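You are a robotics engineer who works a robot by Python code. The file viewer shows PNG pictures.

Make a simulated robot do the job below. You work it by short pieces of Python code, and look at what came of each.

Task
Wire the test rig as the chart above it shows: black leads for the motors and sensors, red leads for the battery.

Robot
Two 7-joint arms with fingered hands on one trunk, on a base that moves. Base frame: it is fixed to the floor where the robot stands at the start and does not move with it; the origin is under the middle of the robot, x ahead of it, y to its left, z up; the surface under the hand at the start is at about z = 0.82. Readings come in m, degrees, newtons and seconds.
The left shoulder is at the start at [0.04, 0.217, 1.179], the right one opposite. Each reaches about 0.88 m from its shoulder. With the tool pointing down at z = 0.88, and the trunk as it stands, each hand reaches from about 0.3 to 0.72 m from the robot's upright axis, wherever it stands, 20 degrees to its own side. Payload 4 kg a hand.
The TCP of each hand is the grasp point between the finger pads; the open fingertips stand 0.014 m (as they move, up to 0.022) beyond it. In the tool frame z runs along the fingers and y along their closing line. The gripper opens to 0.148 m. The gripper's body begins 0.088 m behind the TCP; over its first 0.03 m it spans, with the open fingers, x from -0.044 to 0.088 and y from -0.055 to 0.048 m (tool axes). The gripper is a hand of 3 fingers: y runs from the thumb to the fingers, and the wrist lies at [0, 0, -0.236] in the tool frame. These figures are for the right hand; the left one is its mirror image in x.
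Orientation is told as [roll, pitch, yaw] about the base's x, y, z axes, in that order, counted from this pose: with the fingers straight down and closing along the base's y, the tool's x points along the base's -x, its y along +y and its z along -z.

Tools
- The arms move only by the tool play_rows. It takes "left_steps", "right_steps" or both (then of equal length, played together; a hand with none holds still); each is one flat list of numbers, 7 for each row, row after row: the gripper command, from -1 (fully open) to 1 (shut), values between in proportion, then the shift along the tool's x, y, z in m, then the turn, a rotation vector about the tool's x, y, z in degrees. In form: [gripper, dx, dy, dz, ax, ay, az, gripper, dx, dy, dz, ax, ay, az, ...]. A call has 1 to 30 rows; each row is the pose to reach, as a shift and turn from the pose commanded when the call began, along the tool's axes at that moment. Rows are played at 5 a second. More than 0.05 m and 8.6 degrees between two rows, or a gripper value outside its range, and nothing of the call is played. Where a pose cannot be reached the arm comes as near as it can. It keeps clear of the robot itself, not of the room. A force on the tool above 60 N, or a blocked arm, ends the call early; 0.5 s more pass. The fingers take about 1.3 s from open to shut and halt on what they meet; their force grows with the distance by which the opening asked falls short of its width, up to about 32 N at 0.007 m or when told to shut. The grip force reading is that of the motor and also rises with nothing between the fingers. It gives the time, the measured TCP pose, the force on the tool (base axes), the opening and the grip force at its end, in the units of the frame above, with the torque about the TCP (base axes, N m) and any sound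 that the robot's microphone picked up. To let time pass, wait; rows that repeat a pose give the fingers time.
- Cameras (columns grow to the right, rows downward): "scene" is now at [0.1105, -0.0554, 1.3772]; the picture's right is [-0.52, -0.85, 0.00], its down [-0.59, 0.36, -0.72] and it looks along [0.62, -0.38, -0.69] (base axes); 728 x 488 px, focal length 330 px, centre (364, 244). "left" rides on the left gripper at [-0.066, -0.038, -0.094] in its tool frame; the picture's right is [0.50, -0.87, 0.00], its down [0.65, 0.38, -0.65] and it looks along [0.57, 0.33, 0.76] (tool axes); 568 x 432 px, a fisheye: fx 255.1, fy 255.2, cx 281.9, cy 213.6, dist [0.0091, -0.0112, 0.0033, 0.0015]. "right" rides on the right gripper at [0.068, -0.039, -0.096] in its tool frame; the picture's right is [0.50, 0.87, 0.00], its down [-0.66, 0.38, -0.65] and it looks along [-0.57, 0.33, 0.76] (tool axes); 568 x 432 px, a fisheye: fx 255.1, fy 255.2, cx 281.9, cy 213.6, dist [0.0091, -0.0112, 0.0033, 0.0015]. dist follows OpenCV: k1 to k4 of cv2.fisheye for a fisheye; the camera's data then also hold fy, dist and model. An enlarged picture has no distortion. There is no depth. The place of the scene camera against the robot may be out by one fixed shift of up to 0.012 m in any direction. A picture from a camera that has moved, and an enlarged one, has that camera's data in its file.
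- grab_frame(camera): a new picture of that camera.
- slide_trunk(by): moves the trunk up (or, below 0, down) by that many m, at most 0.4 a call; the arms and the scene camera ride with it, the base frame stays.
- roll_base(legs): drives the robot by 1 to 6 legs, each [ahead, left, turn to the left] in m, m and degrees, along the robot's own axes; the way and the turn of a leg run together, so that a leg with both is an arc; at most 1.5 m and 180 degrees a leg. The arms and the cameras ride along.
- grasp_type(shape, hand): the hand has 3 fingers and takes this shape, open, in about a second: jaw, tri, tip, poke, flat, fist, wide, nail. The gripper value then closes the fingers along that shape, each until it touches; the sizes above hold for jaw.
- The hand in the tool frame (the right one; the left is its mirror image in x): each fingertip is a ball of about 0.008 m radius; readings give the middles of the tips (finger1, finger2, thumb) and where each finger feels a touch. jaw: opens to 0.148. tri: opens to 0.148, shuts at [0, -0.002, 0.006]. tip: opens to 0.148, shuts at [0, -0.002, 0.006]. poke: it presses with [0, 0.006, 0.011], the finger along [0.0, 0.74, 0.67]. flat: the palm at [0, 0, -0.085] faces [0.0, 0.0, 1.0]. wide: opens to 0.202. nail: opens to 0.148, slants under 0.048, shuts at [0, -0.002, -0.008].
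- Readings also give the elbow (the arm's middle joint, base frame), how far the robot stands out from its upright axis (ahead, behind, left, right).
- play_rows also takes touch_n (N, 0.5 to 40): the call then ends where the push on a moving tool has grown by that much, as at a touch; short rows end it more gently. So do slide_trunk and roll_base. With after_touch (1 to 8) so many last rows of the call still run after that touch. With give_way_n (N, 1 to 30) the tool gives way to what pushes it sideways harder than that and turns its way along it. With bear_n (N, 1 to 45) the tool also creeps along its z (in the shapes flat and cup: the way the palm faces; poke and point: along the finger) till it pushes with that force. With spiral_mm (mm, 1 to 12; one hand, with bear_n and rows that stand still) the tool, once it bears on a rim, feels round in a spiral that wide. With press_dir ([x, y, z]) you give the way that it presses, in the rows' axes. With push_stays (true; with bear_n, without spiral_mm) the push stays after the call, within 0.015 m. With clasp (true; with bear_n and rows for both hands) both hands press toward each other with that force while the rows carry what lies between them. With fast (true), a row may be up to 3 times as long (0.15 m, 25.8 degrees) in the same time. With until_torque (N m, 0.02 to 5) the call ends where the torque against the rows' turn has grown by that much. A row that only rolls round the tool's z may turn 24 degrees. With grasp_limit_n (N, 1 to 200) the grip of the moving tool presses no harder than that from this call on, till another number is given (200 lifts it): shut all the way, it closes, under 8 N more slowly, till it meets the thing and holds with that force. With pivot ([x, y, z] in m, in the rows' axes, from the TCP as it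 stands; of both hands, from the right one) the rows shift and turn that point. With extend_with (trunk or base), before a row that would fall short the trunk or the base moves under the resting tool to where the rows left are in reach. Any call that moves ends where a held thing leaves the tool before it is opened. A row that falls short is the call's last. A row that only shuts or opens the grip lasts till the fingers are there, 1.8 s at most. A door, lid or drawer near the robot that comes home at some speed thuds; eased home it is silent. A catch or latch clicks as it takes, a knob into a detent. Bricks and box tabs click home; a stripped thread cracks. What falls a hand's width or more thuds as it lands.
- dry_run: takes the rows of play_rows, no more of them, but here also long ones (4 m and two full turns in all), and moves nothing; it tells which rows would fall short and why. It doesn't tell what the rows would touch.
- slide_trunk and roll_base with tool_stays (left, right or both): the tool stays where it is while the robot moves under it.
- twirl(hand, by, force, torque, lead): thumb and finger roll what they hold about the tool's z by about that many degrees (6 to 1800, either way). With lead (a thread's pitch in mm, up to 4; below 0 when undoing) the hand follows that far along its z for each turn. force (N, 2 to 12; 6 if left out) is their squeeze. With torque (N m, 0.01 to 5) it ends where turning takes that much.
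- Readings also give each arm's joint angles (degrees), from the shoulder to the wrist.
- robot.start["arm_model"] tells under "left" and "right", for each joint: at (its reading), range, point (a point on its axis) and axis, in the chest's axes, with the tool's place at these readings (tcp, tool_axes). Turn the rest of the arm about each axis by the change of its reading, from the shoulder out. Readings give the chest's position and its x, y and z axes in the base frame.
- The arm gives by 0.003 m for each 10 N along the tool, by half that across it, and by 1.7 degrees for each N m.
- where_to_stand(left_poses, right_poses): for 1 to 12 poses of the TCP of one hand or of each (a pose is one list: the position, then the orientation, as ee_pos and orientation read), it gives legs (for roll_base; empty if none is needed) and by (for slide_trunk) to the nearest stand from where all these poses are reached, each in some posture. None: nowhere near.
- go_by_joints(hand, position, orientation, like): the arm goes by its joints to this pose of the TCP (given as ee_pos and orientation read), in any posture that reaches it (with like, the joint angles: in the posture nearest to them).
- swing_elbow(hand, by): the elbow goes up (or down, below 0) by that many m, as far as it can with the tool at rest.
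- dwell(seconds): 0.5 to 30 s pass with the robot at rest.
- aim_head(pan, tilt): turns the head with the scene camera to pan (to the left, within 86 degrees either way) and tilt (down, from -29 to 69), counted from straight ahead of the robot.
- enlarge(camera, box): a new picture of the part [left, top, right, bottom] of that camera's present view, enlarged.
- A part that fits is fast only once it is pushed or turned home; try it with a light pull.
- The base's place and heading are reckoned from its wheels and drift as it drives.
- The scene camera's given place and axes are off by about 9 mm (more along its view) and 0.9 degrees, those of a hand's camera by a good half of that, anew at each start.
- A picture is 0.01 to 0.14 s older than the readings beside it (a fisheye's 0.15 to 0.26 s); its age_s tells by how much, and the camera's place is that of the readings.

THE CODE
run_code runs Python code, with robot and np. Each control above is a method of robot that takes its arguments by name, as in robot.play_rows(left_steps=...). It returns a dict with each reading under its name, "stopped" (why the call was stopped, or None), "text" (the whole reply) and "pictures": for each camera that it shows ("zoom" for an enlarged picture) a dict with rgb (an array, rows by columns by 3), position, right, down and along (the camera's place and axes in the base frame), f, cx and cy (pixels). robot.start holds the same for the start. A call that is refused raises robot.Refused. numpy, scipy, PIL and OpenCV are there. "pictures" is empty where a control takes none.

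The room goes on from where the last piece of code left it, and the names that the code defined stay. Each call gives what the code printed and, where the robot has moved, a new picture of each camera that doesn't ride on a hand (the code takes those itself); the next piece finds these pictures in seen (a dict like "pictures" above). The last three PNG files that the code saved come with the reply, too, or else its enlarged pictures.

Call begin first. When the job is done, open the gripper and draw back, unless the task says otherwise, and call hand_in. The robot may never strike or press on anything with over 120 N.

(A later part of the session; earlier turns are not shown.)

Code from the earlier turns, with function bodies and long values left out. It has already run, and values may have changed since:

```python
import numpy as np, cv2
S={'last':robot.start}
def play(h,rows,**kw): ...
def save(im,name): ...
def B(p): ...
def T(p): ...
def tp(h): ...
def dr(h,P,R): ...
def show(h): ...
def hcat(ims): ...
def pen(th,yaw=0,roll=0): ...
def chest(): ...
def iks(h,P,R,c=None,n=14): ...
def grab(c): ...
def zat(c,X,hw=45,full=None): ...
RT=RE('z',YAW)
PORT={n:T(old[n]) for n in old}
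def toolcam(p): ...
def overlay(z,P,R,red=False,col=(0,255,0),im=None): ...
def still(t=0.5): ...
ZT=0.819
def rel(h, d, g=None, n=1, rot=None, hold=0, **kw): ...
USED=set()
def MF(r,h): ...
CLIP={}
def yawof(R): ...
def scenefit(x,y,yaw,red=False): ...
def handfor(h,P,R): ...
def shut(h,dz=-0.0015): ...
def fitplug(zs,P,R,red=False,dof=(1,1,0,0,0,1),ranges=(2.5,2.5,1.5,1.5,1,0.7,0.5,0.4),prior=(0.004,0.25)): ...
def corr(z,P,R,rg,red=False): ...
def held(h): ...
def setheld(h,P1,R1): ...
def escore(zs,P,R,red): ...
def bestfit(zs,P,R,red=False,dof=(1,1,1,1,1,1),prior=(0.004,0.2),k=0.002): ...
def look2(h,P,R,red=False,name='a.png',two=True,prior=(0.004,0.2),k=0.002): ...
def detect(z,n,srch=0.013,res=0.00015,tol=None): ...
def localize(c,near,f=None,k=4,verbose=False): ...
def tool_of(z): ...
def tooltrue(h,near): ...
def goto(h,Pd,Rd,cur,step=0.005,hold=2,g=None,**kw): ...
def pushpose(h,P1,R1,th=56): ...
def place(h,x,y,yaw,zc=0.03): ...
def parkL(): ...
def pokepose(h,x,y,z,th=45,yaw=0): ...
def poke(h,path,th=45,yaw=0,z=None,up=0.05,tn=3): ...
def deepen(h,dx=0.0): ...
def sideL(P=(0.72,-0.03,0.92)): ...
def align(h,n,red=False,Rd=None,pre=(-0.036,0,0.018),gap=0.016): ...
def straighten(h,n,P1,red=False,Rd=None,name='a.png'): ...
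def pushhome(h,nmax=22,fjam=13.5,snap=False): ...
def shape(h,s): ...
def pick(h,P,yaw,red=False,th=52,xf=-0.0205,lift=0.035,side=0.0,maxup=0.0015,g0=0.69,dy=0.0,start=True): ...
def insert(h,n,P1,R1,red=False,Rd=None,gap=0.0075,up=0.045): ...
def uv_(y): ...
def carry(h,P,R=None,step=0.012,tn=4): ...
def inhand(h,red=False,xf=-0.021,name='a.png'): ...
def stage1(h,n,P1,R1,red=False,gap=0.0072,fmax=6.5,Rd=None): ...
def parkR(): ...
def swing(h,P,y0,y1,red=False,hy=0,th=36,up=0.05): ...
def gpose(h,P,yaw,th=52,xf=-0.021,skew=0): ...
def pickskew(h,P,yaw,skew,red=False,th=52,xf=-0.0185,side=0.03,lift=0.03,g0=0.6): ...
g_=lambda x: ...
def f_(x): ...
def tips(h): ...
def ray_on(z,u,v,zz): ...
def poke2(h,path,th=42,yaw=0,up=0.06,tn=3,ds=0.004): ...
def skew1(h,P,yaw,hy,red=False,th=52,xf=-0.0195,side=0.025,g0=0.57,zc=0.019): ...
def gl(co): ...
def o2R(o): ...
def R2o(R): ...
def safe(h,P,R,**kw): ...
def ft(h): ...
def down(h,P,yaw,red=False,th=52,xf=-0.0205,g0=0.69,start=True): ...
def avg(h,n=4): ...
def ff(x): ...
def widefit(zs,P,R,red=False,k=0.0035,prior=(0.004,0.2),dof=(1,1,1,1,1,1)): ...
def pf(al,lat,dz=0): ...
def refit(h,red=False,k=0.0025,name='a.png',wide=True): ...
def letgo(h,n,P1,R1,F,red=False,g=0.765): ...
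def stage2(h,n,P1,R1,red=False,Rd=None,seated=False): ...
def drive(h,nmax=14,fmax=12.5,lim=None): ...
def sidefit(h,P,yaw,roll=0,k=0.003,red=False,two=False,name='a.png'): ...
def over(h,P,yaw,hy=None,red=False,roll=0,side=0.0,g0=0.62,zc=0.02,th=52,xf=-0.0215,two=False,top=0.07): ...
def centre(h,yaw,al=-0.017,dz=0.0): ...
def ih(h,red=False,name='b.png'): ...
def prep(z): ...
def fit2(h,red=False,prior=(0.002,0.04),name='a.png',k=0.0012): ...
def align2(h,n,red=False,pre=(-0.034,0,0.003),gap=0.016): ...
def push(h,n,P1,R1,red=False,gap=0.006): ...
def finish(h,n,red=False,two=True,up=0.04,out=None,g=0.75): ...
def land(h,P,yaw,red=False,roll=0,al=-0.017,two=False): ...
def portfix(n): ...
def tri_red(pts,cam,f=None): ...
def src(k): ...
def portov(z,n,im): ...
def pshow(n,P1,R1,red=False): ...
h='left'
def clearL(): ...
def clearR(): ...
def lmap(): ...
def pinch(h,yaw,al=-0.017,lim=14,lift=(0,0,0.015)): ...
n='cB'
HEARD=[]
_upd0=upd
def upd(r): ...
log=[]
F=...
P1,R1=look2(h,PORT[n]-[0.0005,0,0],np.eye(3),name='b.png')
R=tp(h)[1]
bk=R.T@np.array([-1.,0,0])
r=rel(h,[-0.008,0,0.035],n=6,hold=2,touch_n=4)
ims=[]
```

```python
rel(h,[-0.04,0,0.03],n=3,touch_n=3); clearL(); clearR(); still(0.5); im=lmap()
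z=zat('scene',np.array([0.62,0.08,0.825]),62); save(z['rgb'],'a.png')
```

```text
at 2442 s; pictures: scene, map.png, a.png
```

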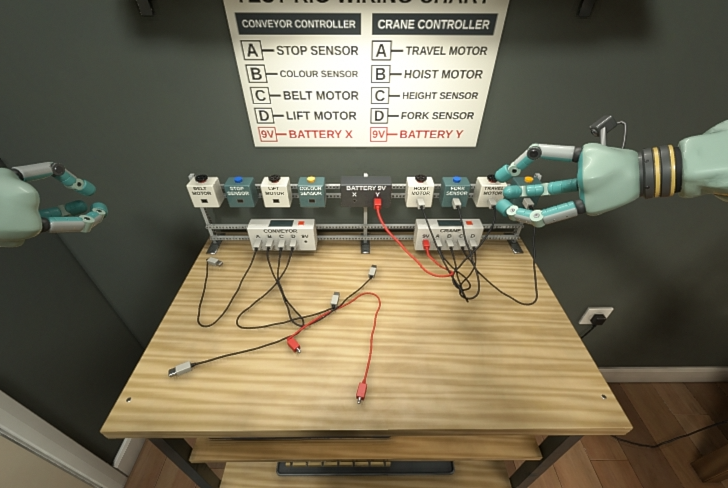

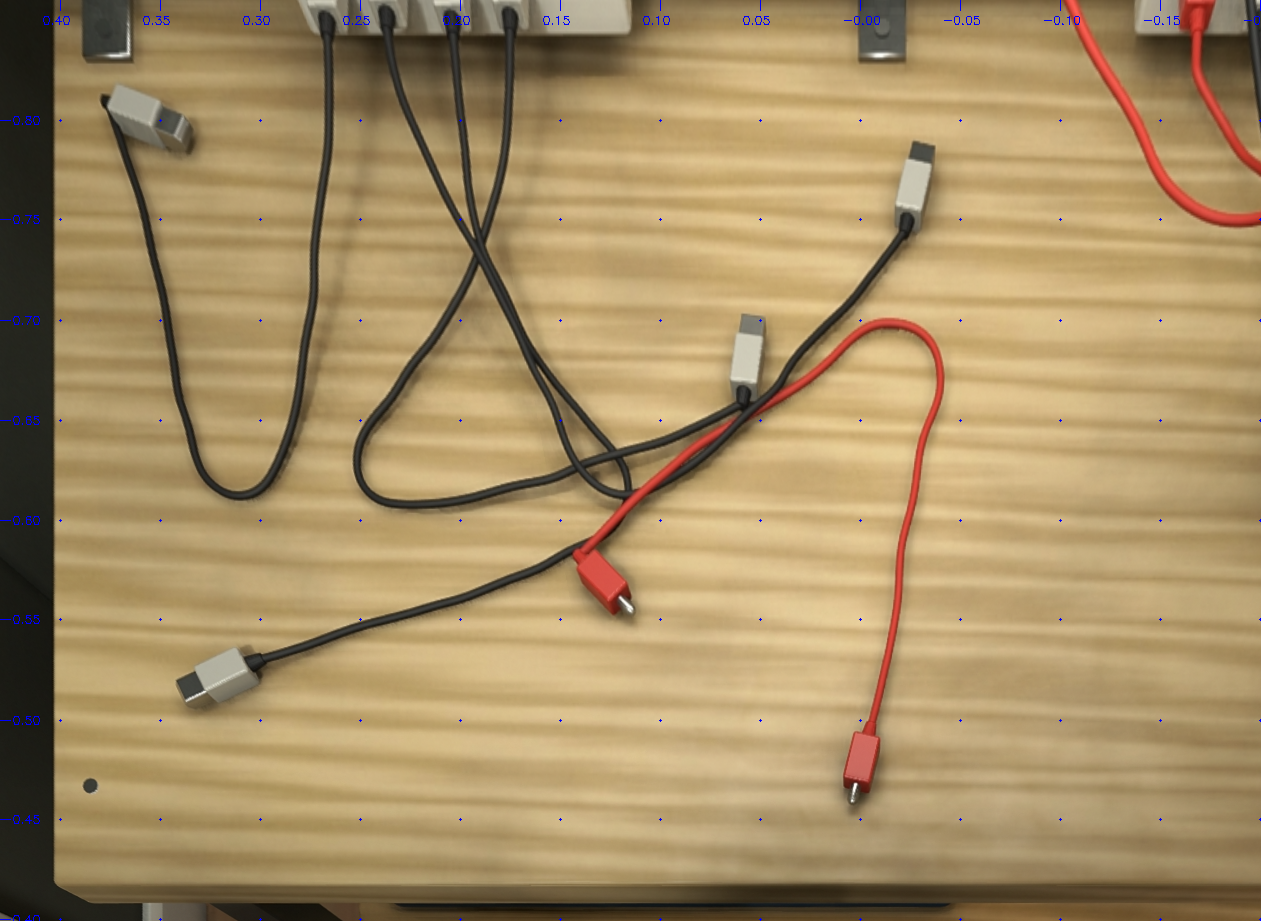

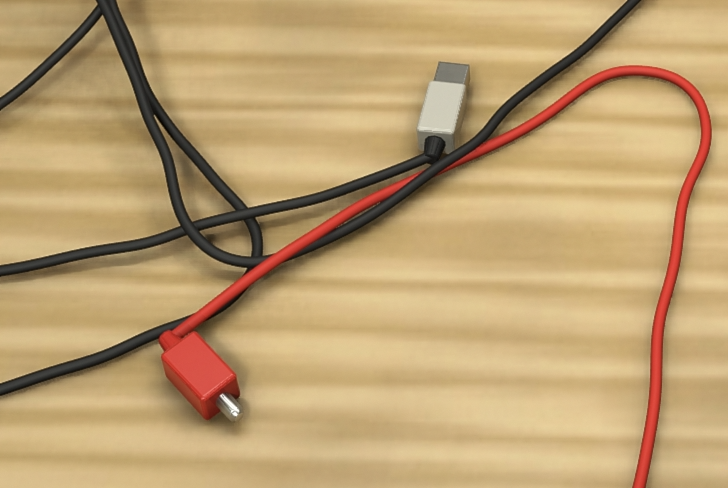

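```python
P,yaw,im=scenefit(0.561,0.121,-140,red=True); save(im,'a.png')
P2_,yaw2,im=scenefit(0.466,0.002,172,red=True); save(im,'b.png')
for (Pq,yw,hys) in ((P,yaw,(-120,-135)),(P2_,yaw2-360,(-165,-180))):
    for hy in hys:
        Pg,Rg=gpose('left',Pq,yw,52,-0.0215,hy-yw); print(hy,Pg.round(3))
        for q,e,m,el in iks('left',B(Pg),RT@Rg,n=20)[:4]: print('   ',q.round(0),round(m,1),T(el).round(2))
```

```text
scene [0.5599 0.1198 0.825 ] [   0.     0.  -137.1] 0.98 223
scene [0.4673 0.0021 0.825 ] [  0.    0.  166.8] 0.96 223
-120 [0.573 0.136 0.839]
-135 [0.574 0.135 0.839]
-165 [0.487 0.001 0.839]
-180 [ 0.488 -0.     0.839]
at 2442 s; pictures: a.png, b.png
```

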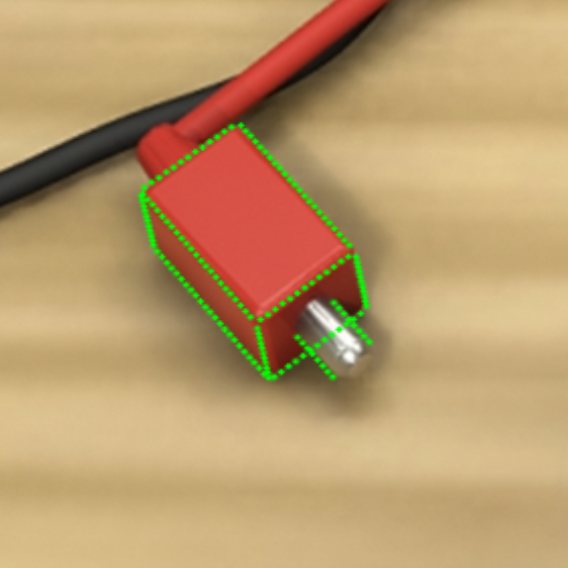

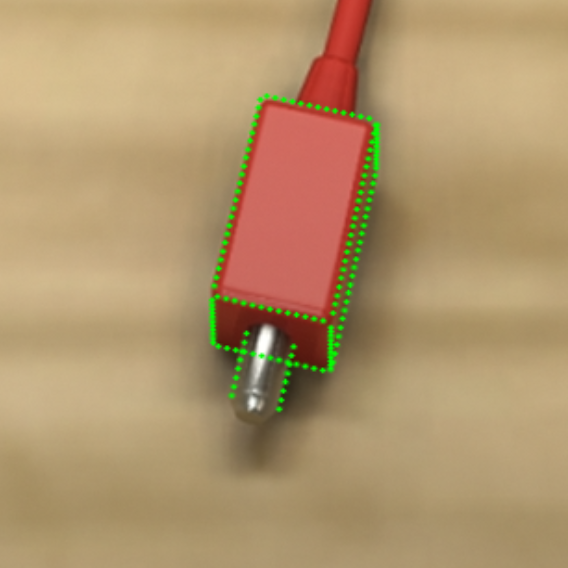

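```python
def reach(h,Pg,Rg,dz=0.0,n=8):
    c=chest()[0]+[0,0,dz]; s=iks(h,B(Pg),RT@Rg,c=c,n=n); return None if not s else (s[0][0].round(0).tolist(),round(s[0][2]))
for th in (52,40):
  for hy in (-90,-100,-110,-120):
    print('L #2',th,hy,reach('left',[0.573,0.136,0.839],pen(th,hy)),reach('left',[0.573,0.136,0.839],pen(th,hy),dz=0.1))
for hy in (-100,-120,-140):
    print('L #1',hy,reach('left',[0.487,0.0,0.839],pen(52,hy)))
for hy in (100,120,140):
    print('R #1',hy,reach('right',[0.487,0.0,0.839],pen(52,hy)))
print('R #2 rev',reach('right',[0.573,0.136,0.839],pen(52,43)),reach('right',[0.573,0.136,0.839],pen(52,110)))
print('L #2 rev',reach('left',[0.573,0.136,0.839],pen(52,43)),reach('left',[0.573,0.136,0.839],pen(52,-70)))
```

```text
L #2 52 -90 ([57.0, 10.0, -60.0, 61.0, 127.0, -91.0, 131.0], 33) ([49.0, 1.0, -46.0, 39.0, 116.0, -95.0, 114.0], 24)
L #2 52 -100 ([68.0, 7.0, -83.0, 46.0, -83.0, 91.0, -121.0], 30) None
L #2 52 -110 ([65.0, -10.0, -34.0, 17.0, 120.0, -126.0, 114.0], 13) None
L #2 52 -120 None None
L #2 40 -90 ([71.0, 13.0, -86.0, 67.0, -91.0, 74.0, -89.0], 36) ([54.0, 5.0, -63.0, 51.0, 113.0, -86.0, 125.0], 28)
L #2 40 -100 ([73.0, 8.0, -87.0, 56.0, -89.0, 85.0, -107.0], 31) ([65.0, 0.0, -90.0, 35.0, -86.0, 83.0, -122.0], 23)
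L #2 40 -110 ([74.0, 1.0, -89.0, 43.0, -90.0, 96.0, -126.0], 24) None
L #2 40 -120 ([75.0, -9.0, -93.0, 20.0, -94.0, 112.0, -151.0], 14) None
L #1 -100 ([63.0, 8.0, -85.0, 80.0, -88.0, 66.0, -83.0], 31)
L #1 -120 ([67.0, -3.0, -88.0, 58.0, -85.0, 90.0, -117.0], 20)
L #1 -140 ([67.0, -23.0, -75.0, 19.0, 153.0, -130.0, 109.0], 0)
R #1 100 ([48.0, 69.0, -78.0, 117.0, 117.0, -37.0, 133.0], 27)
R #1 120 ([47.0, 61.0, -69.0, 105.0, 136.0, -67.0, 121.0], 28)
R #1 140 ([56.0, 52.0, -75.0, 93.0, -83.0, 89.0, -119.0], 51)
R #2 rev ([46.0, 38.0, -75.0, 124.0, 32.0, -82.0, -93.0], 20) ([57.0, 41.0, -73.0, 87.0, -84.0, 60.0, -81.0], 57)
L #2 rev ([69.0, -11.0, -105.0, 87.0, 79.0, -139.0, -6.0], 12) ([63.0, 23.0, -82.0, 82.0, -91.0, 50.0, -63.0], 46)
at 2442 s; pictures: none, as the robot has not moved
```

```python
for dz in (0,-0.05,-0.1):
    print('R c9',dz,[reach('right',[0.806,0.133,0.878],pen(54,hy),dz=dz) for hy in (0,8)])
print('R mid',reach('right',[0.52,0.15,0.839],pen(52,90)),reach('right',[0.52,0.15,0.839],pen(52,110)),reach('right',[0.76,0.09,0.839],pen(52,5)))
print('R #1',[reach('right',[0.487,0.0,0.839],pen(52,hy)) for hy in (150,160,170)])
print('L rev',reach('left',[0.57,0.13,0.839],pen(52,30)),reach('left',[0.53,0.16,0.839],pen(52,-100)),reach('left',[0.53,0.16,0.839],pen(52,-110)))
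```

```text
R c9 0 [([62.0, 18.0, -71.0, 75.0, 37.0, -92.0, -74.0], 41), ([43.0, 7.0, -30.0, 79.0, 17.0, -86.0, -113.0], 30)]
R c9 -0.05 [([63.0, 18.0, -64.0, 79.0, 41.0, -100.0, -77.0], 41), ([67.0, 23.0, -72.0, 83.0, 44.0, -90.0, -81.0], 46)]
R c9 -0.1 [([75.0, 21.0, -76.0, 82.0, 54.0, -102.0, -69.0], 44), ([60.0, 18.0, -51.0, 85.0, 42.0, -101.0, -93.0], 41)]
R mid ([49.0, 46.0, -73.0, 113.0, -124.0, 42.0, -20.0], 31) ([52.0, 42.0, -70.0, 99.0, -94.0, 57.0, -67.0], 45) ([53.0, 27.0, -68.0, 90.0, 35.0, -93.0, -76.0], 50)
R #1 [([62.0, 48.0, -81.0, 87.0, -85.0, 98.0, -130.0], 42), ([67.0, 43.0, -88.0, 82.0, -87.0, 105.0, -141.0], 31), ([91.0, -18.0, 135.0, 77.0, -81.0, -120.0, 25.0], 5)]
L rev ([43.0, -5.0, -76.0, 96.0, 38.0, -134.0, -51.0], 18) ([66.0, 17.0, -82.0, 64.0, -83.0, 86.0, -113.0], 40) ([69.0, 11.0, -85.0, 51.0, -84.0, 99.0, -130.0], 34)
at 2442 s; pictures: none, as the robot has not moved
```

```python
h='left'
safe(h,[0.58,0.22,0.99],pen(55,10),g=0.62)
Pg,Rg=gpose(h,P,yaw,52,-0.016,32-yaw); print(dr(h,Pg,Rg)[:200])
P,yaw=over(h,P,yaw,hy=32,red=True,xf=-0.016)
P,yaw=land(h,P,yaw,red=True,al=-0.008); show(h)
```

```text
every row is in reach
left fingertips at the last pose, as now bent (base frame): [[0.567, -0.065, 0.826], [0.575, -0.104, 0.826], [0.591, -0.081, 0.852]]
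fit [0.5611 0.1199 0.825 ] [   0.     0.  -135.3] 1.0 145 5.59 [0.2 0.2 0.2]
 tips [[-0.0121, -0.0211, 0.0189], [-0.0038, 0.0165, 0.0187]]
STOP stopped in row 7 (left hand): the force on the tool changed by as much as was asked; the commanded pose now lies on the row's line, as far along as the tool got
fit [0.5614 0.1184 0.825 ] [   0.     0.  -136.2] 0.9 194 5.48 [-0.  -0.2  0.5]
 tips [[-0.0107, -0.0172, 0.001], [-0.0042, 0.0199, 0.0006]]
left T pos [0.5673 0.1221 0.8415] ori [-51.7  -0.2 122.4] F [0.5 0.5 0.2] w 0.0278 gf 0.0 elbow [0.48 0.25 1.14] q [88.0, 10.1, -125.4, 117.6, 92.2, -133.1, 19.7]
at 2454 s; pictures: scene, a.png
```

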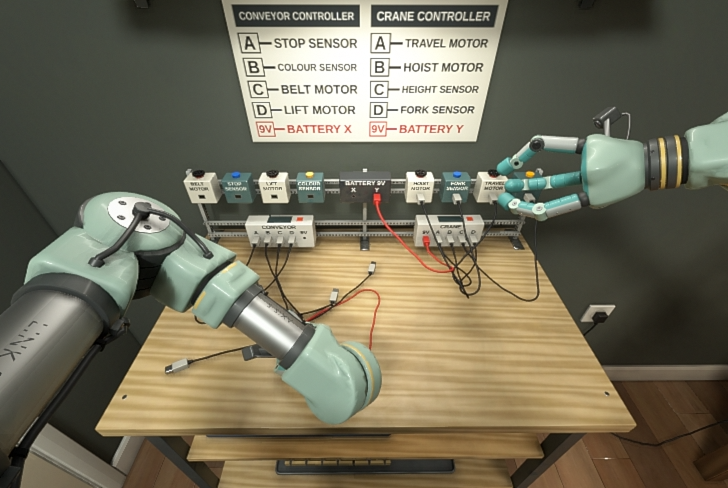

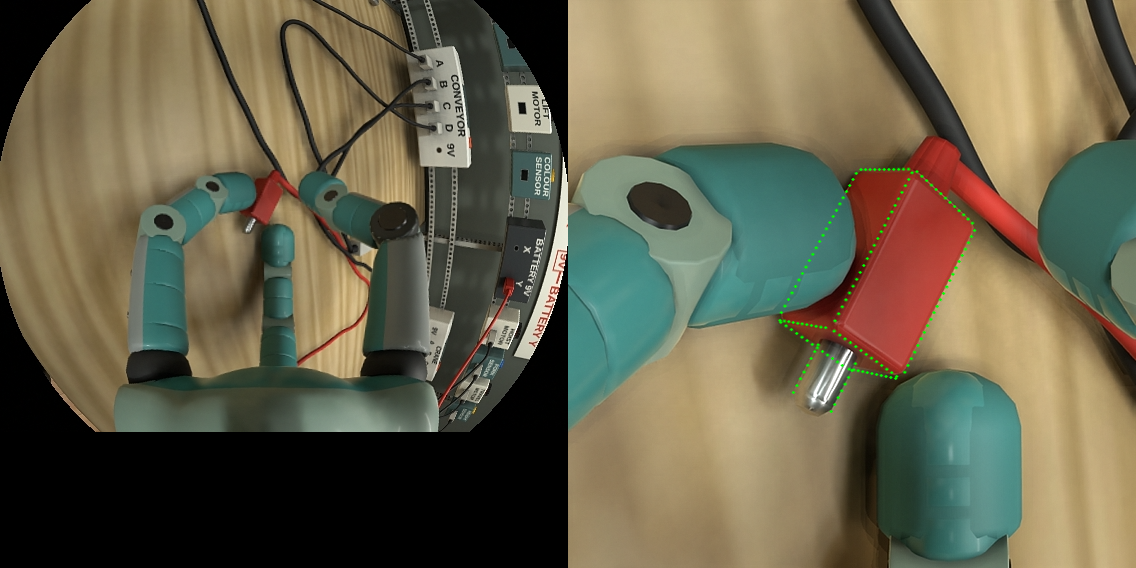

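```python
pinch(h,yaw,al=-0.009,lift=(-0.004,0,0.012))
im1=grab(h)['rgb']
for Pq,hy in (([0.556,0.135,0.858],0),([0.545,0.15,0.858],-35),([0.535,0.157,0.856],-65),([0.528,0.158,0.854],-90)):
    carry(h,Pq,pen(52,hy),step=0.008,tn=3)
print(ft(h)); still(); show(h)
save(hcat([im1,grab(h)['rgb'],zat('scene',np.array([0.56,0.13,0.83]),60)['rgb']]),'a.png')
```

```text
STOP stopped in row 5 (left hand): the force on the tool changed by as much as was asked; the commanded pose now lies on the row's line, as far along as the tool got
w 0.0211 f 0.1 r=[0.0185 0.0183 0.0176] z=[0.0062 0.0055 0.0057] F=[-0.3  0.   0.4] touch=[[-0.0184, 0.0157, 0.011], [0.019, 0.0161, 0.0115], None]
w 0.0180 f 10.2 r=[0.0129 0.013  0.0102] z=[0.0047 0.0038 0.0023] F=[-0.1  0.2 -0.1] touch=[[-0.007, 0.0034, 0.0049], [0.007, 0.0051, 0.0028], [0.0004, -0.0047, 0.0066]]
w 0.0174 f 14.1 r=[0.0127 0.0123 0.0079] z=[0.0049 0.0027 0.0007] F=[-0.1 -0.1  0. ] touch=[[-0.0074, 0.0029, 0.004], [0.0069, 0.004, 0.0026], [-0.001, -0.0041, 0.006]]
w 0.0169 f 14.3 r=[0.0128 0.012  0.008 ] z=[0.0041 0.0041 0.0023] F=[-0.3  0.1 -0.1] touch=[[-0.0071, 0.0026, 0.0042], [0.0076, 0.0053, 0.0035], [0.0003, -0.003, 0.0063]]
w 0.0178 f 14.5 r=[0.0128 0.0128 0.0084] z=[0.0041 0.0039 0.0011] F=[-0.2 -0.2  0.1] touch=[[-0.0068, 0.0034, 0.0033], [0.0075, 0.0055, 0.0029], [0.0, -0.0032, 0.0067]]
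carry [0.556 0.135 0.858] [-0.   0.3  0. ] 0.0171
carry [0.545 0.15  0.858] [-0.  -0.2 -0.6] 0.0172
carry [0.535 0.157 0.856] [ 0.2  0.6 -0.3] 0.0181
carry [0.528 0.158 0.854] [0.8 0.2 0.5] 0.0166
w 0.0166 f 14.4 r=[0.0127 0.0124 0.007 ] z=[0.0036 0.0033 0.0014] F=[0.8 0.2 0.5] touch=[[-0.0071, 0.0028, 0.004], [0.0059, 0.0041, 0.0028], [-0.0002, -0.0019, 0.005]]
left T pos [0.5288 0.1581 0.8545] ori [-52.   -0.1   0.3] F [0.9 0.7 0.2] w 0.0166 gf 14.2 elbow [0.36 0.49 1.18] q [99.6, 52.2, -136.4, 102.1, -22.5, 36.2, -114.5]
at 2475 s; pictures: scene, a.png
```

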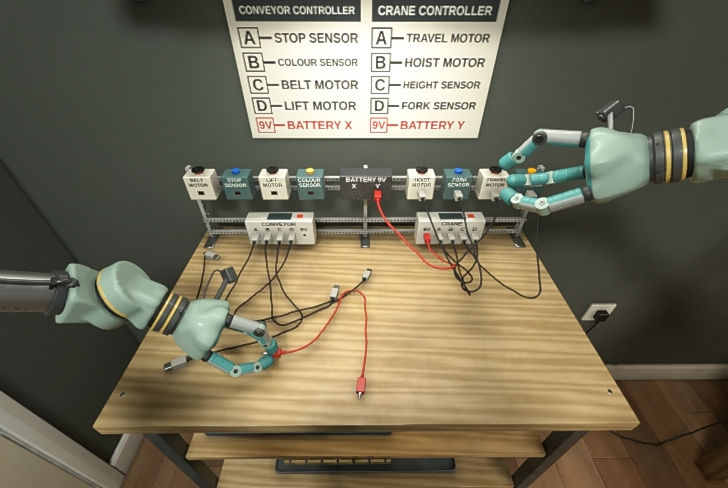

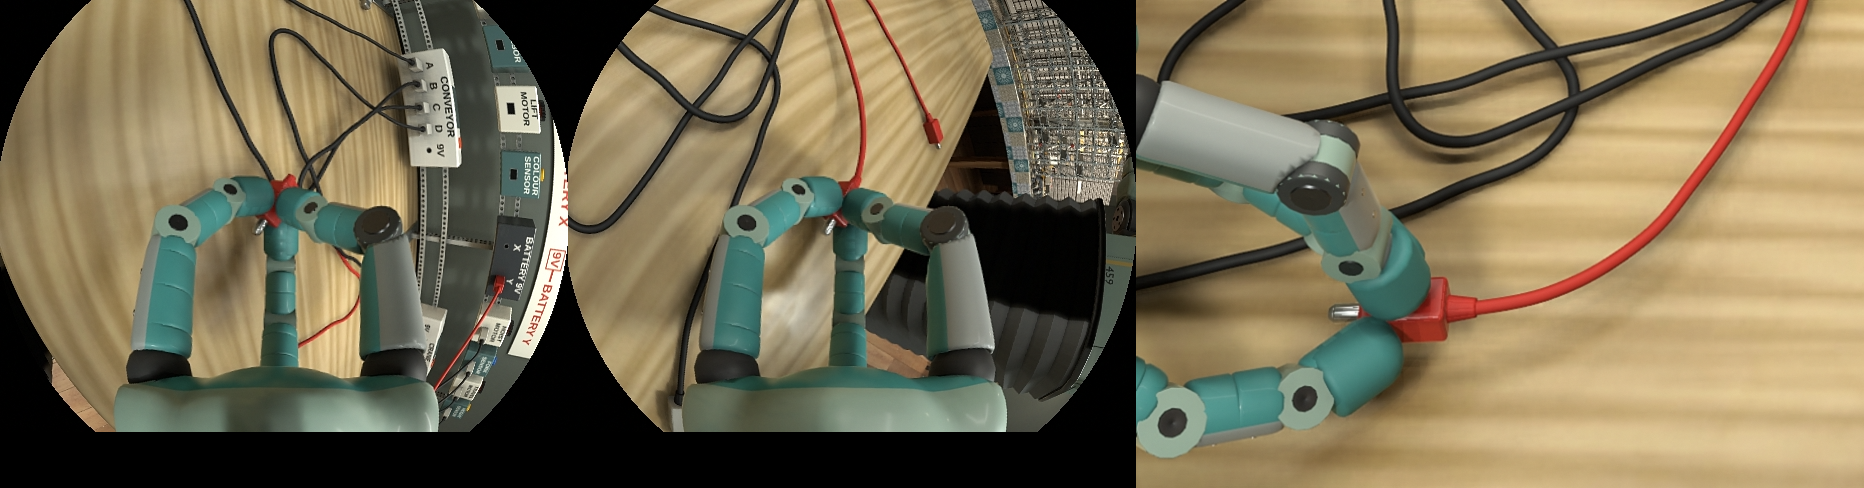

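```python
def setdown(h,dz=0.02):
    r=rel(h,[0,0,-dz],n=int(dz/0.0016),touch_n=1.5); still(); print('down',MF(S['last'],h).round(1),toolcam(grab(h))[0].round(4))
    rel(h,[0,0,0.0025],g=0.77,n=2,hold=3); rel(h,[0,0,0.002],g=0.68,hold=3); rel(h,[0,0,0.05],n=6,touch_n=3)
setdown(h,0.018)
safe(h,[0.58,0.30,1.0],pen(55,-50)); clearL(); still(0.5); im=lmap()
```

```text
down [ 0.1  0.  -0.5] [0.5284 0.1587 0.8349]
at 2491 s; pictures: scene, map.png
```

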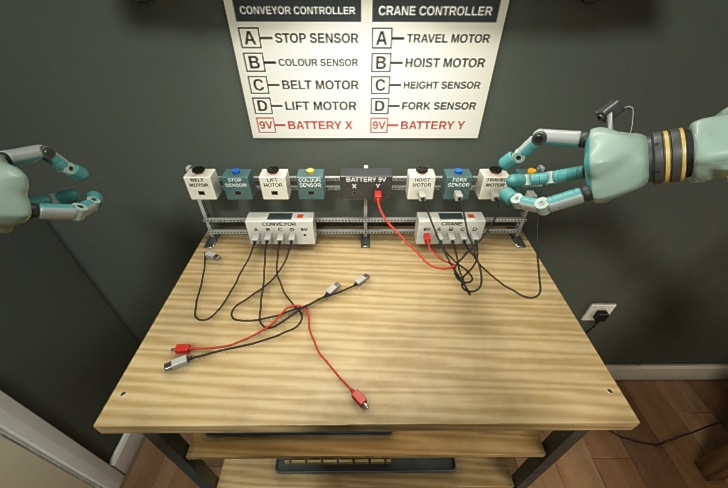

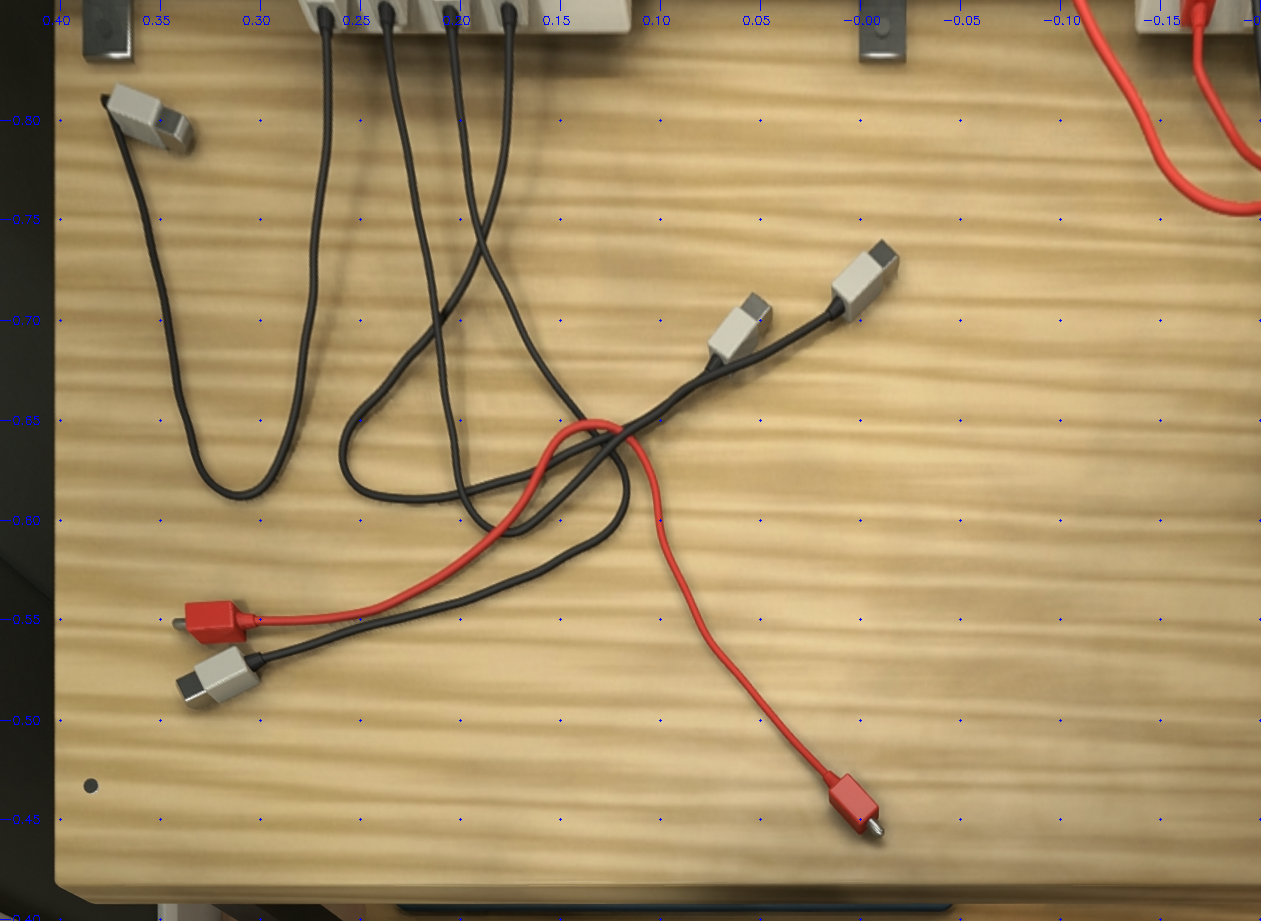

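```python
print(HEARD)
P,yaw,im=scenefit(0.549,0.335,92,red=True); P2_,yaw2,im2=scenefit(0.516,0.331,115); save(hcat([im,im2]),'a.png')
z=zat('scene',np.array([0.66,0.10,0.825]),55); save(z['rgb'],'b.png')
```

```text
[]
scene [0.5482 0.3339 0.825 ] [ 0.   0.  93.8] 0.95 212
scene [0.5175 0.3277 0.825 ] [  0.    0.  116.5] 0.99 268
at 2491 s; pictures: a.png, b.png
```

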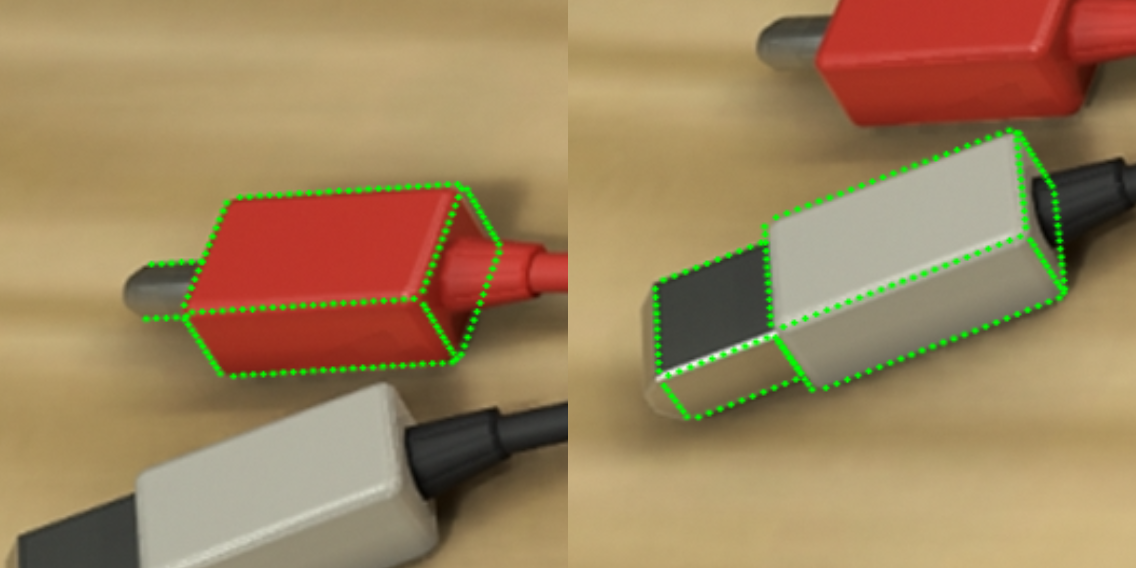

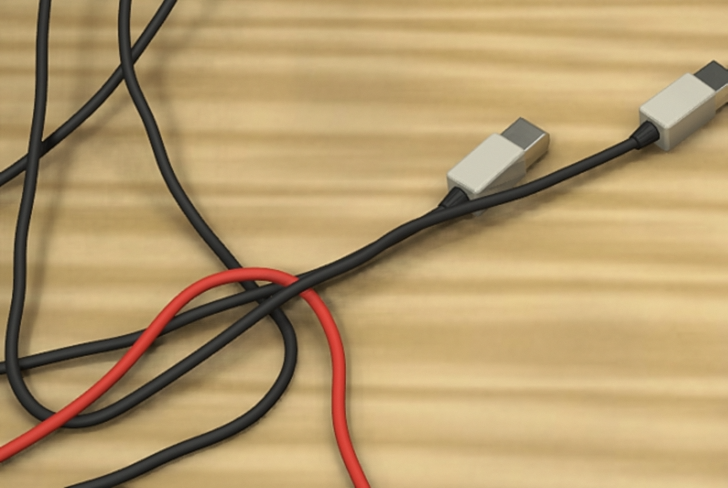

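```python
h='left'; shape(h,'poke')
safe(h,[0.56,0.35,0.97],pen(38,0))
bt=P[:2]-0.032*uv_(yaw)
path=[(0.531,0.346),(0.536,0.340)]+[tuple(bt+rr*uv_(a_)) for rr,a_ in ((0.036,98),(0.033,84),(0.031,70))]
r=poke(h,path,th=33,yaw=0,z=ZT+0.0095,up=0.05)
still(); im1=grab(h)['rgb']
rel(h,[-0.003,0.003,0.0],n=1); rel(h,[0,0,0.05],n=5,touch_n=3); still(); save(hcat([im1,grab(h)['rgb']]),'a.png')
clearL(); still(); im=lmap()
```

```text
[ 0.6 -0.3  0.6]
at 2511 s; pictures: scene, a.png, map.png
```

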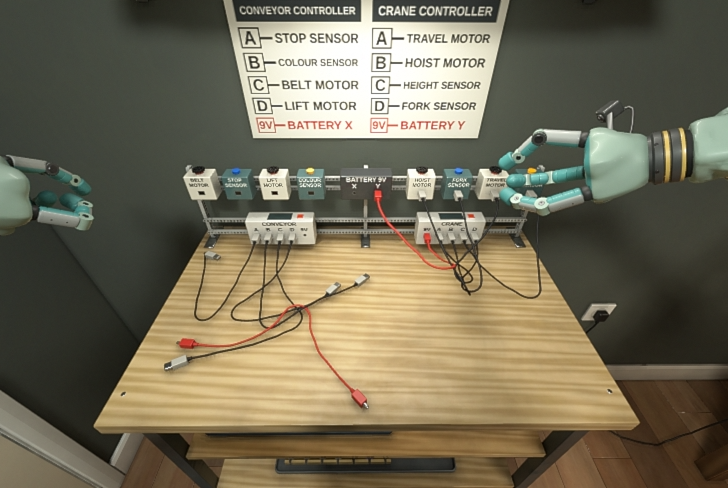

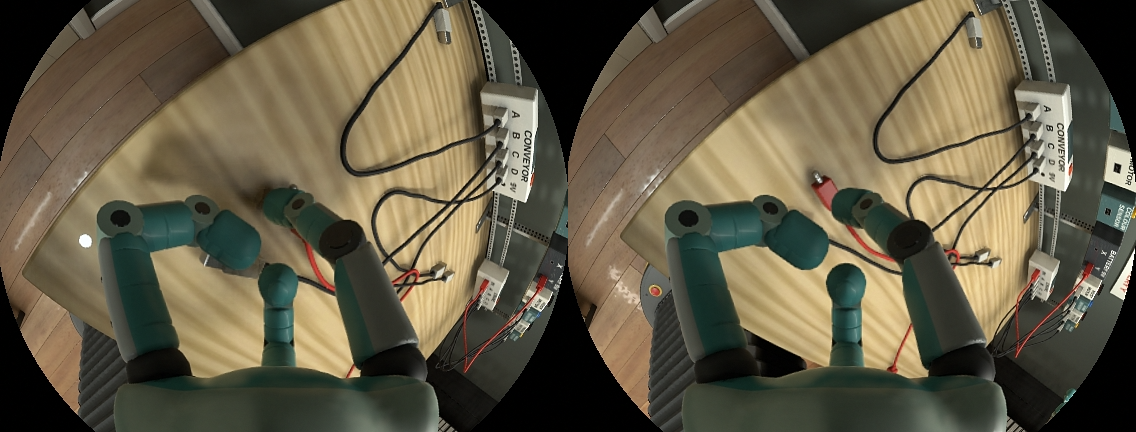

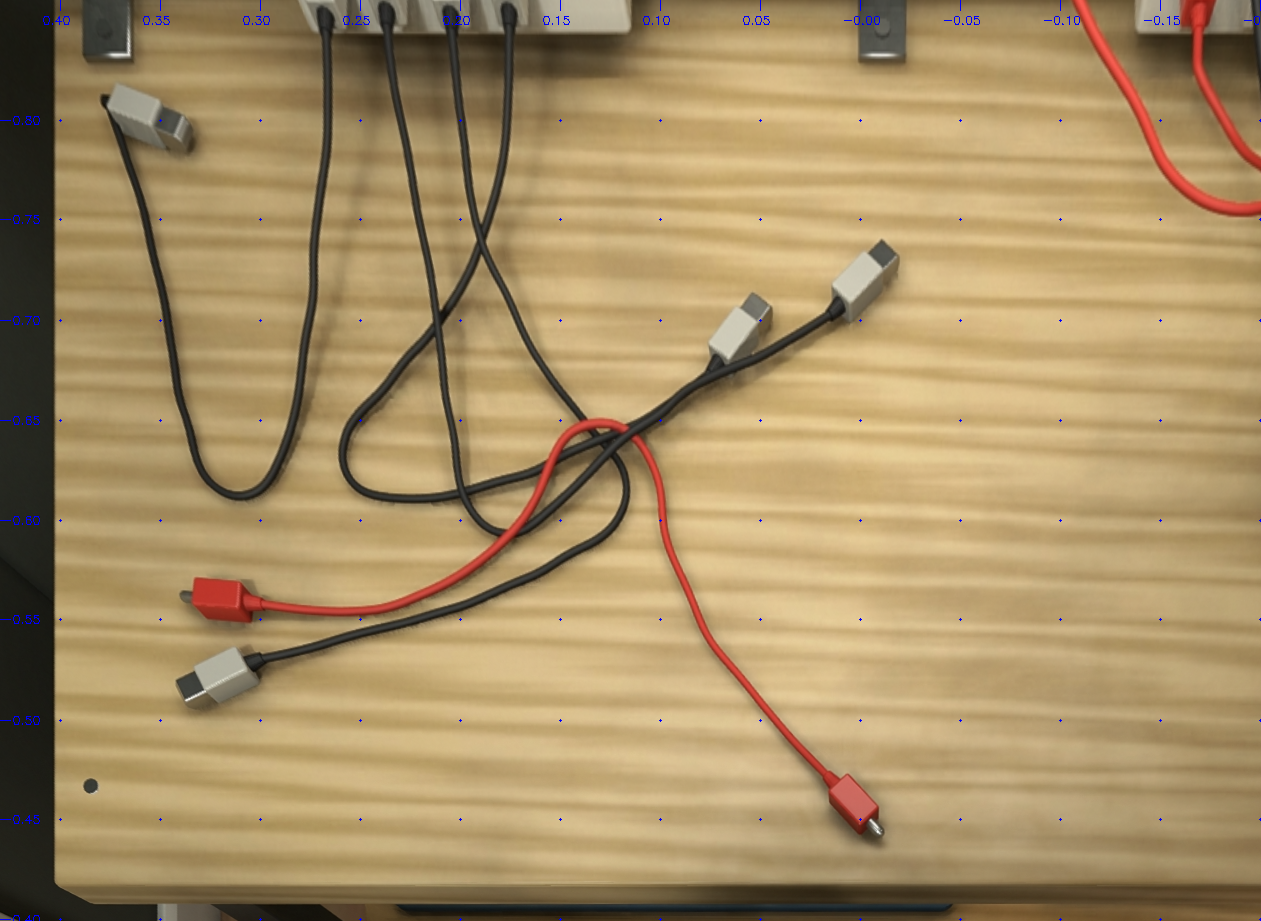

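```python
shape('left','jaw')
h='right'
P,yaw,im=scenefit(0.561,0.331,85,red=True)
Pg,Rg=gpose(h,P,yaw,52,-0.0215,0); print(dr(h,Pg+[0,0,0.1],Rg)[:200])
safe(h,[0.58,0.05,1.05],pen(58,75),g=0.68,step=0.035)
safe(h,[0.56,0.29,0.95],pen(52,yaw),step=0.03); show(h)
P,yaw=over(h,P,yaw,red=True,g0=0.68,xf=-0.019)
```

```text
scene [0.561  0.3302 0.825 ] [ 0.   0.  85.5] 0.93 210
every row is in reach
right fingertips at the last pose, as now bent (base frame): [[0.649, 0.08, 0.929], [0.613, 0.096, 0.928], [0.64, 0.107, 0.955]]
right T pos [0.5583 0.2911 0.9495] ori [-5.190e+01 -1.000e-01  1.755e+02] F [ 0.7 -1.1 -0.2] w 0.0235 gf 0.1 elbow [ 0.47 -0.15  1.19] q [97.4, -7.5, -113.5, 77.7, -67.3, 19.1, -22.0]
fit [0.5625 0.331  0.825 ] [ 0.   0.  84.9] 1.0 98 5.41 [ 0.   0.2 -0.2]
 tips [[-0.0183, -0.0178, 0.0213], [-0.018, 0.0164, 0.0205]]
at 2526 s; pictures: scene, a.png
```

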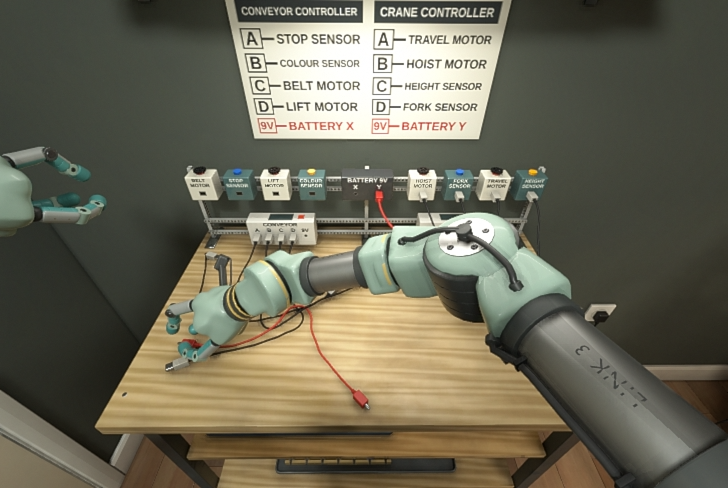

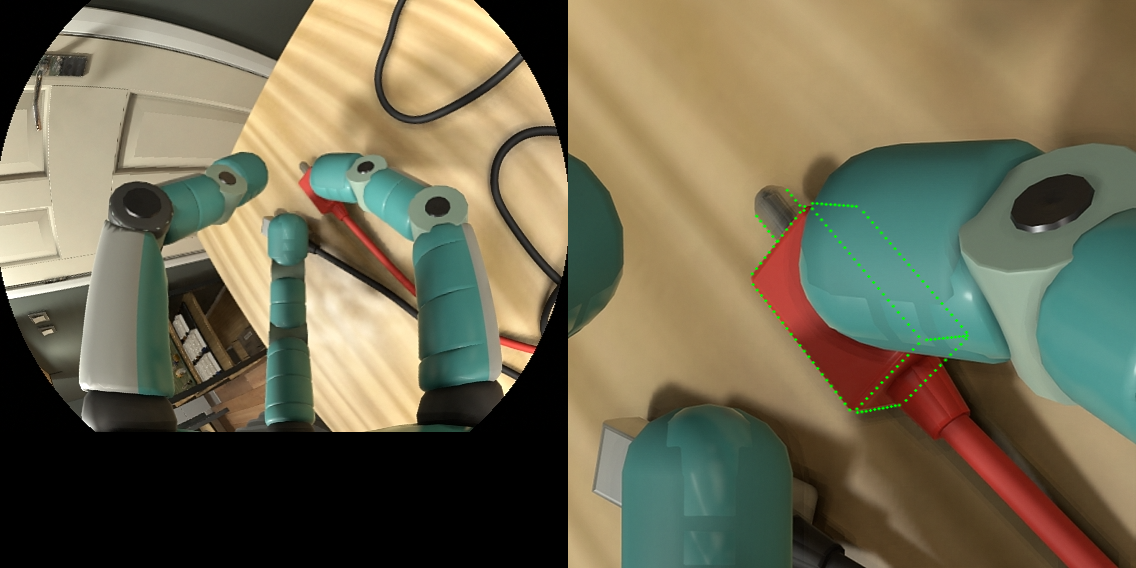

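```python
rel(h,[0,0,0.06],n=3); shape(h,'poke')
r=poke2(h,[(0.5445,0.283),(0.503,0.283)],th=36,yaw=80,tn=2.5,up=0.05)
rel(h,[0.006,0,0.002],n=2); rel(h,[0,0,0.07],n=5,touch_n=3); still(); im1=grab(h)['rgb']
shape(h,'jaw'); save(hcat([im1,zat('scene',np.array([0.53,0.31,0.825]),50)['rgb']]),'b.png')
P,yaw=over(h,P,yaw,red=True,g0=0.64)
```

```text
STOP stopped in row 11 (right hand): the force on the tool changed by as much as was asked; the commanded pose now lies on the row's line, as far along as the tool got
down [ 0.0017  0.0003 -0.0008] [ 0.1 -0.7  2.9]
[-0.1  0.4  0.9] 0.0003
fit [0.5619 0.3309 0.825 ] [ 0.   0.  84.9] 0.96 118 5.43 [-0.1 -0.4  0.2]
 tips [[-0.0223, -0.0201, 0.0201], [-0.0208, 0.0166, 0.0204]]
at 2552 s; pictures: scene, b.png, a.png
```

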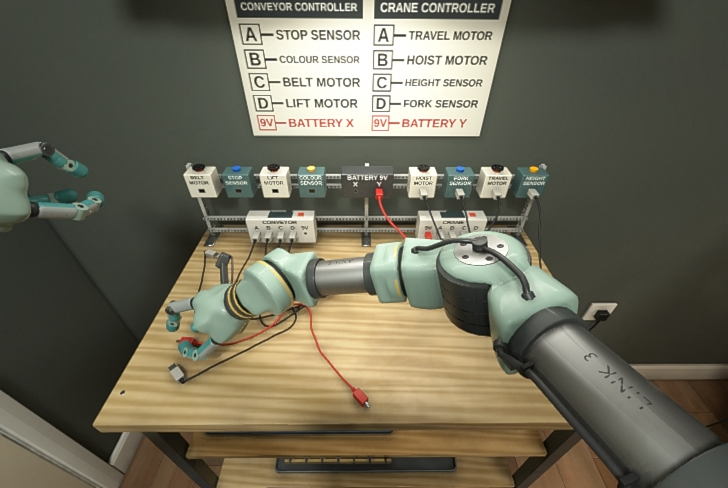

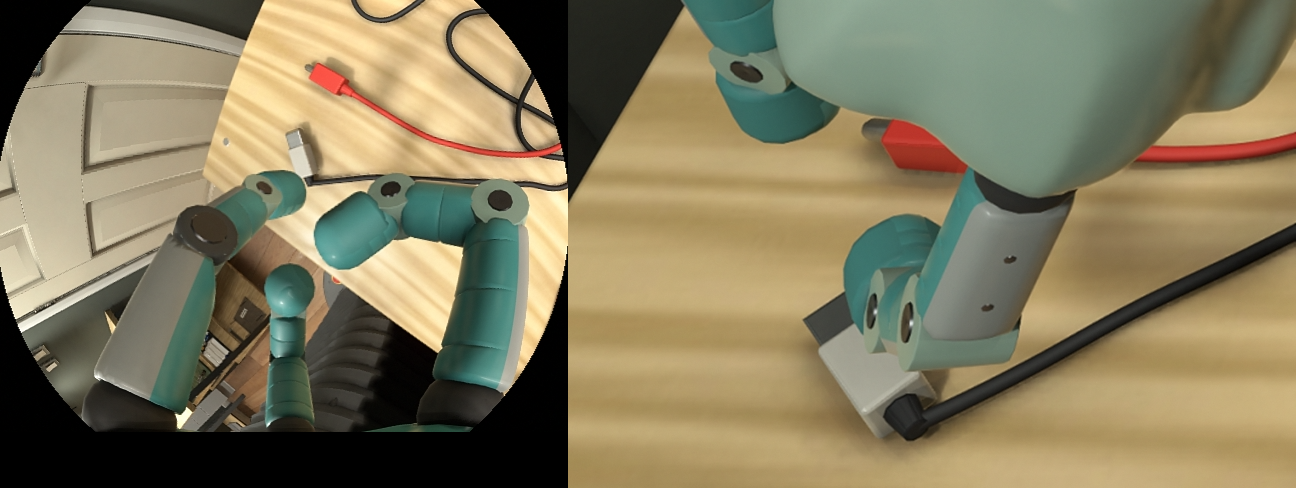

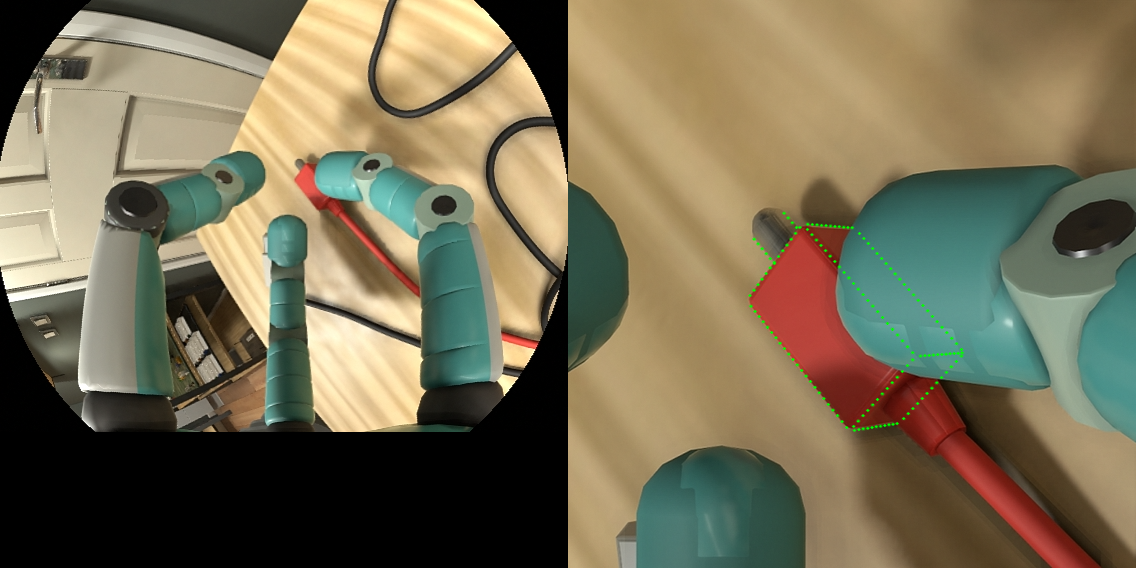

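```python
P,yaw=land(h,P,yaw,red=True); pinch(h,yaw); ih(h,True)
```

```text
STOP stopped in row 7 (right hand): the force on the tool changed by as much as was asked; the commanded pose now lies on the row's line, as far along as the tool got
fit [0.5617 0.3312 0.825 ] [ 0.   0.  83.9] 0.91 172 5.39 [ 0.4 -0.4  1.2]
 tips [[-0.0159, -0.0187, -0.0005], [-0.0169, 0.0171, 0.0013]]
STOP stopped in row 4 (right hand): the held thing left the tool; the commanded pose is now the measured one
STOP stopped in row 5 (right hand): the force on the tool changed by as much as was asked; the commanded pose now lies on the row's line, as far along as the tool got
w 0.0191 f 0.0 r=[0.0176 0.0181 0.0183] z=[0.0064 0.0065 0.006 ] F=[0.2 0.3 1. ] touch=[[0.0199, 0.016, 0.0113], [-0.0184, 0.0162, 0.011], None]
STOP stopped in row 3 (right hand): the force on the tool changed by as much as was asked; the commanded pose now lies on the row's line, as far along as the tool got
w 0.0159 f 0.0 r=[0.0162 0.0165 0.016 ] z=[0.0052 0.0064 0.0068] F=[-0.  -0.3  0.7] touch=[[0.0107, 0.0101, 0.0067], [-0.0094, 0.0094, 0.0083], None]
w 0.0137 f 13.8 r=[0.0132 0.0123 0.0066] z=[0.004  0.004  0.0023] F=[-0.2 -0.1  0.1] touch=[[0.0068, 0.004, 0.0039], [-0.0071, 0.0026, 0.0037], [0.0004, -0.0021, 0.0052]]
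w 0.0140 f 14.3 r=[0.0132 0.0127 0.0066] z=[0.004  0.0045 0.0023] F=[-0.2 -0.1 -0. ] touch=[[0.0071, 0.0043, 0.0037], [-0.0071, 0.0031, 0.0051], [-0.0002, -0.0028, 0.0047]]
w 0.0129 f 13.9 r=[0.0126 0.0127 0.0066] z=[0.0051 0.0045 0.0023] F=[ 0.3 -0.1  0.2] touch=[[0.007, 0.0038, 0.0045], [-0.0069, 0.0035, 0.005], [-0.0006, -0.0013, 0.0061]]
0.97 69 5.46 inhand [ 0.0241  0.0017 -0.0127] [-2.1  2.7  4.8]
at 2569 s; pictures: scene, a.png, b.png
```

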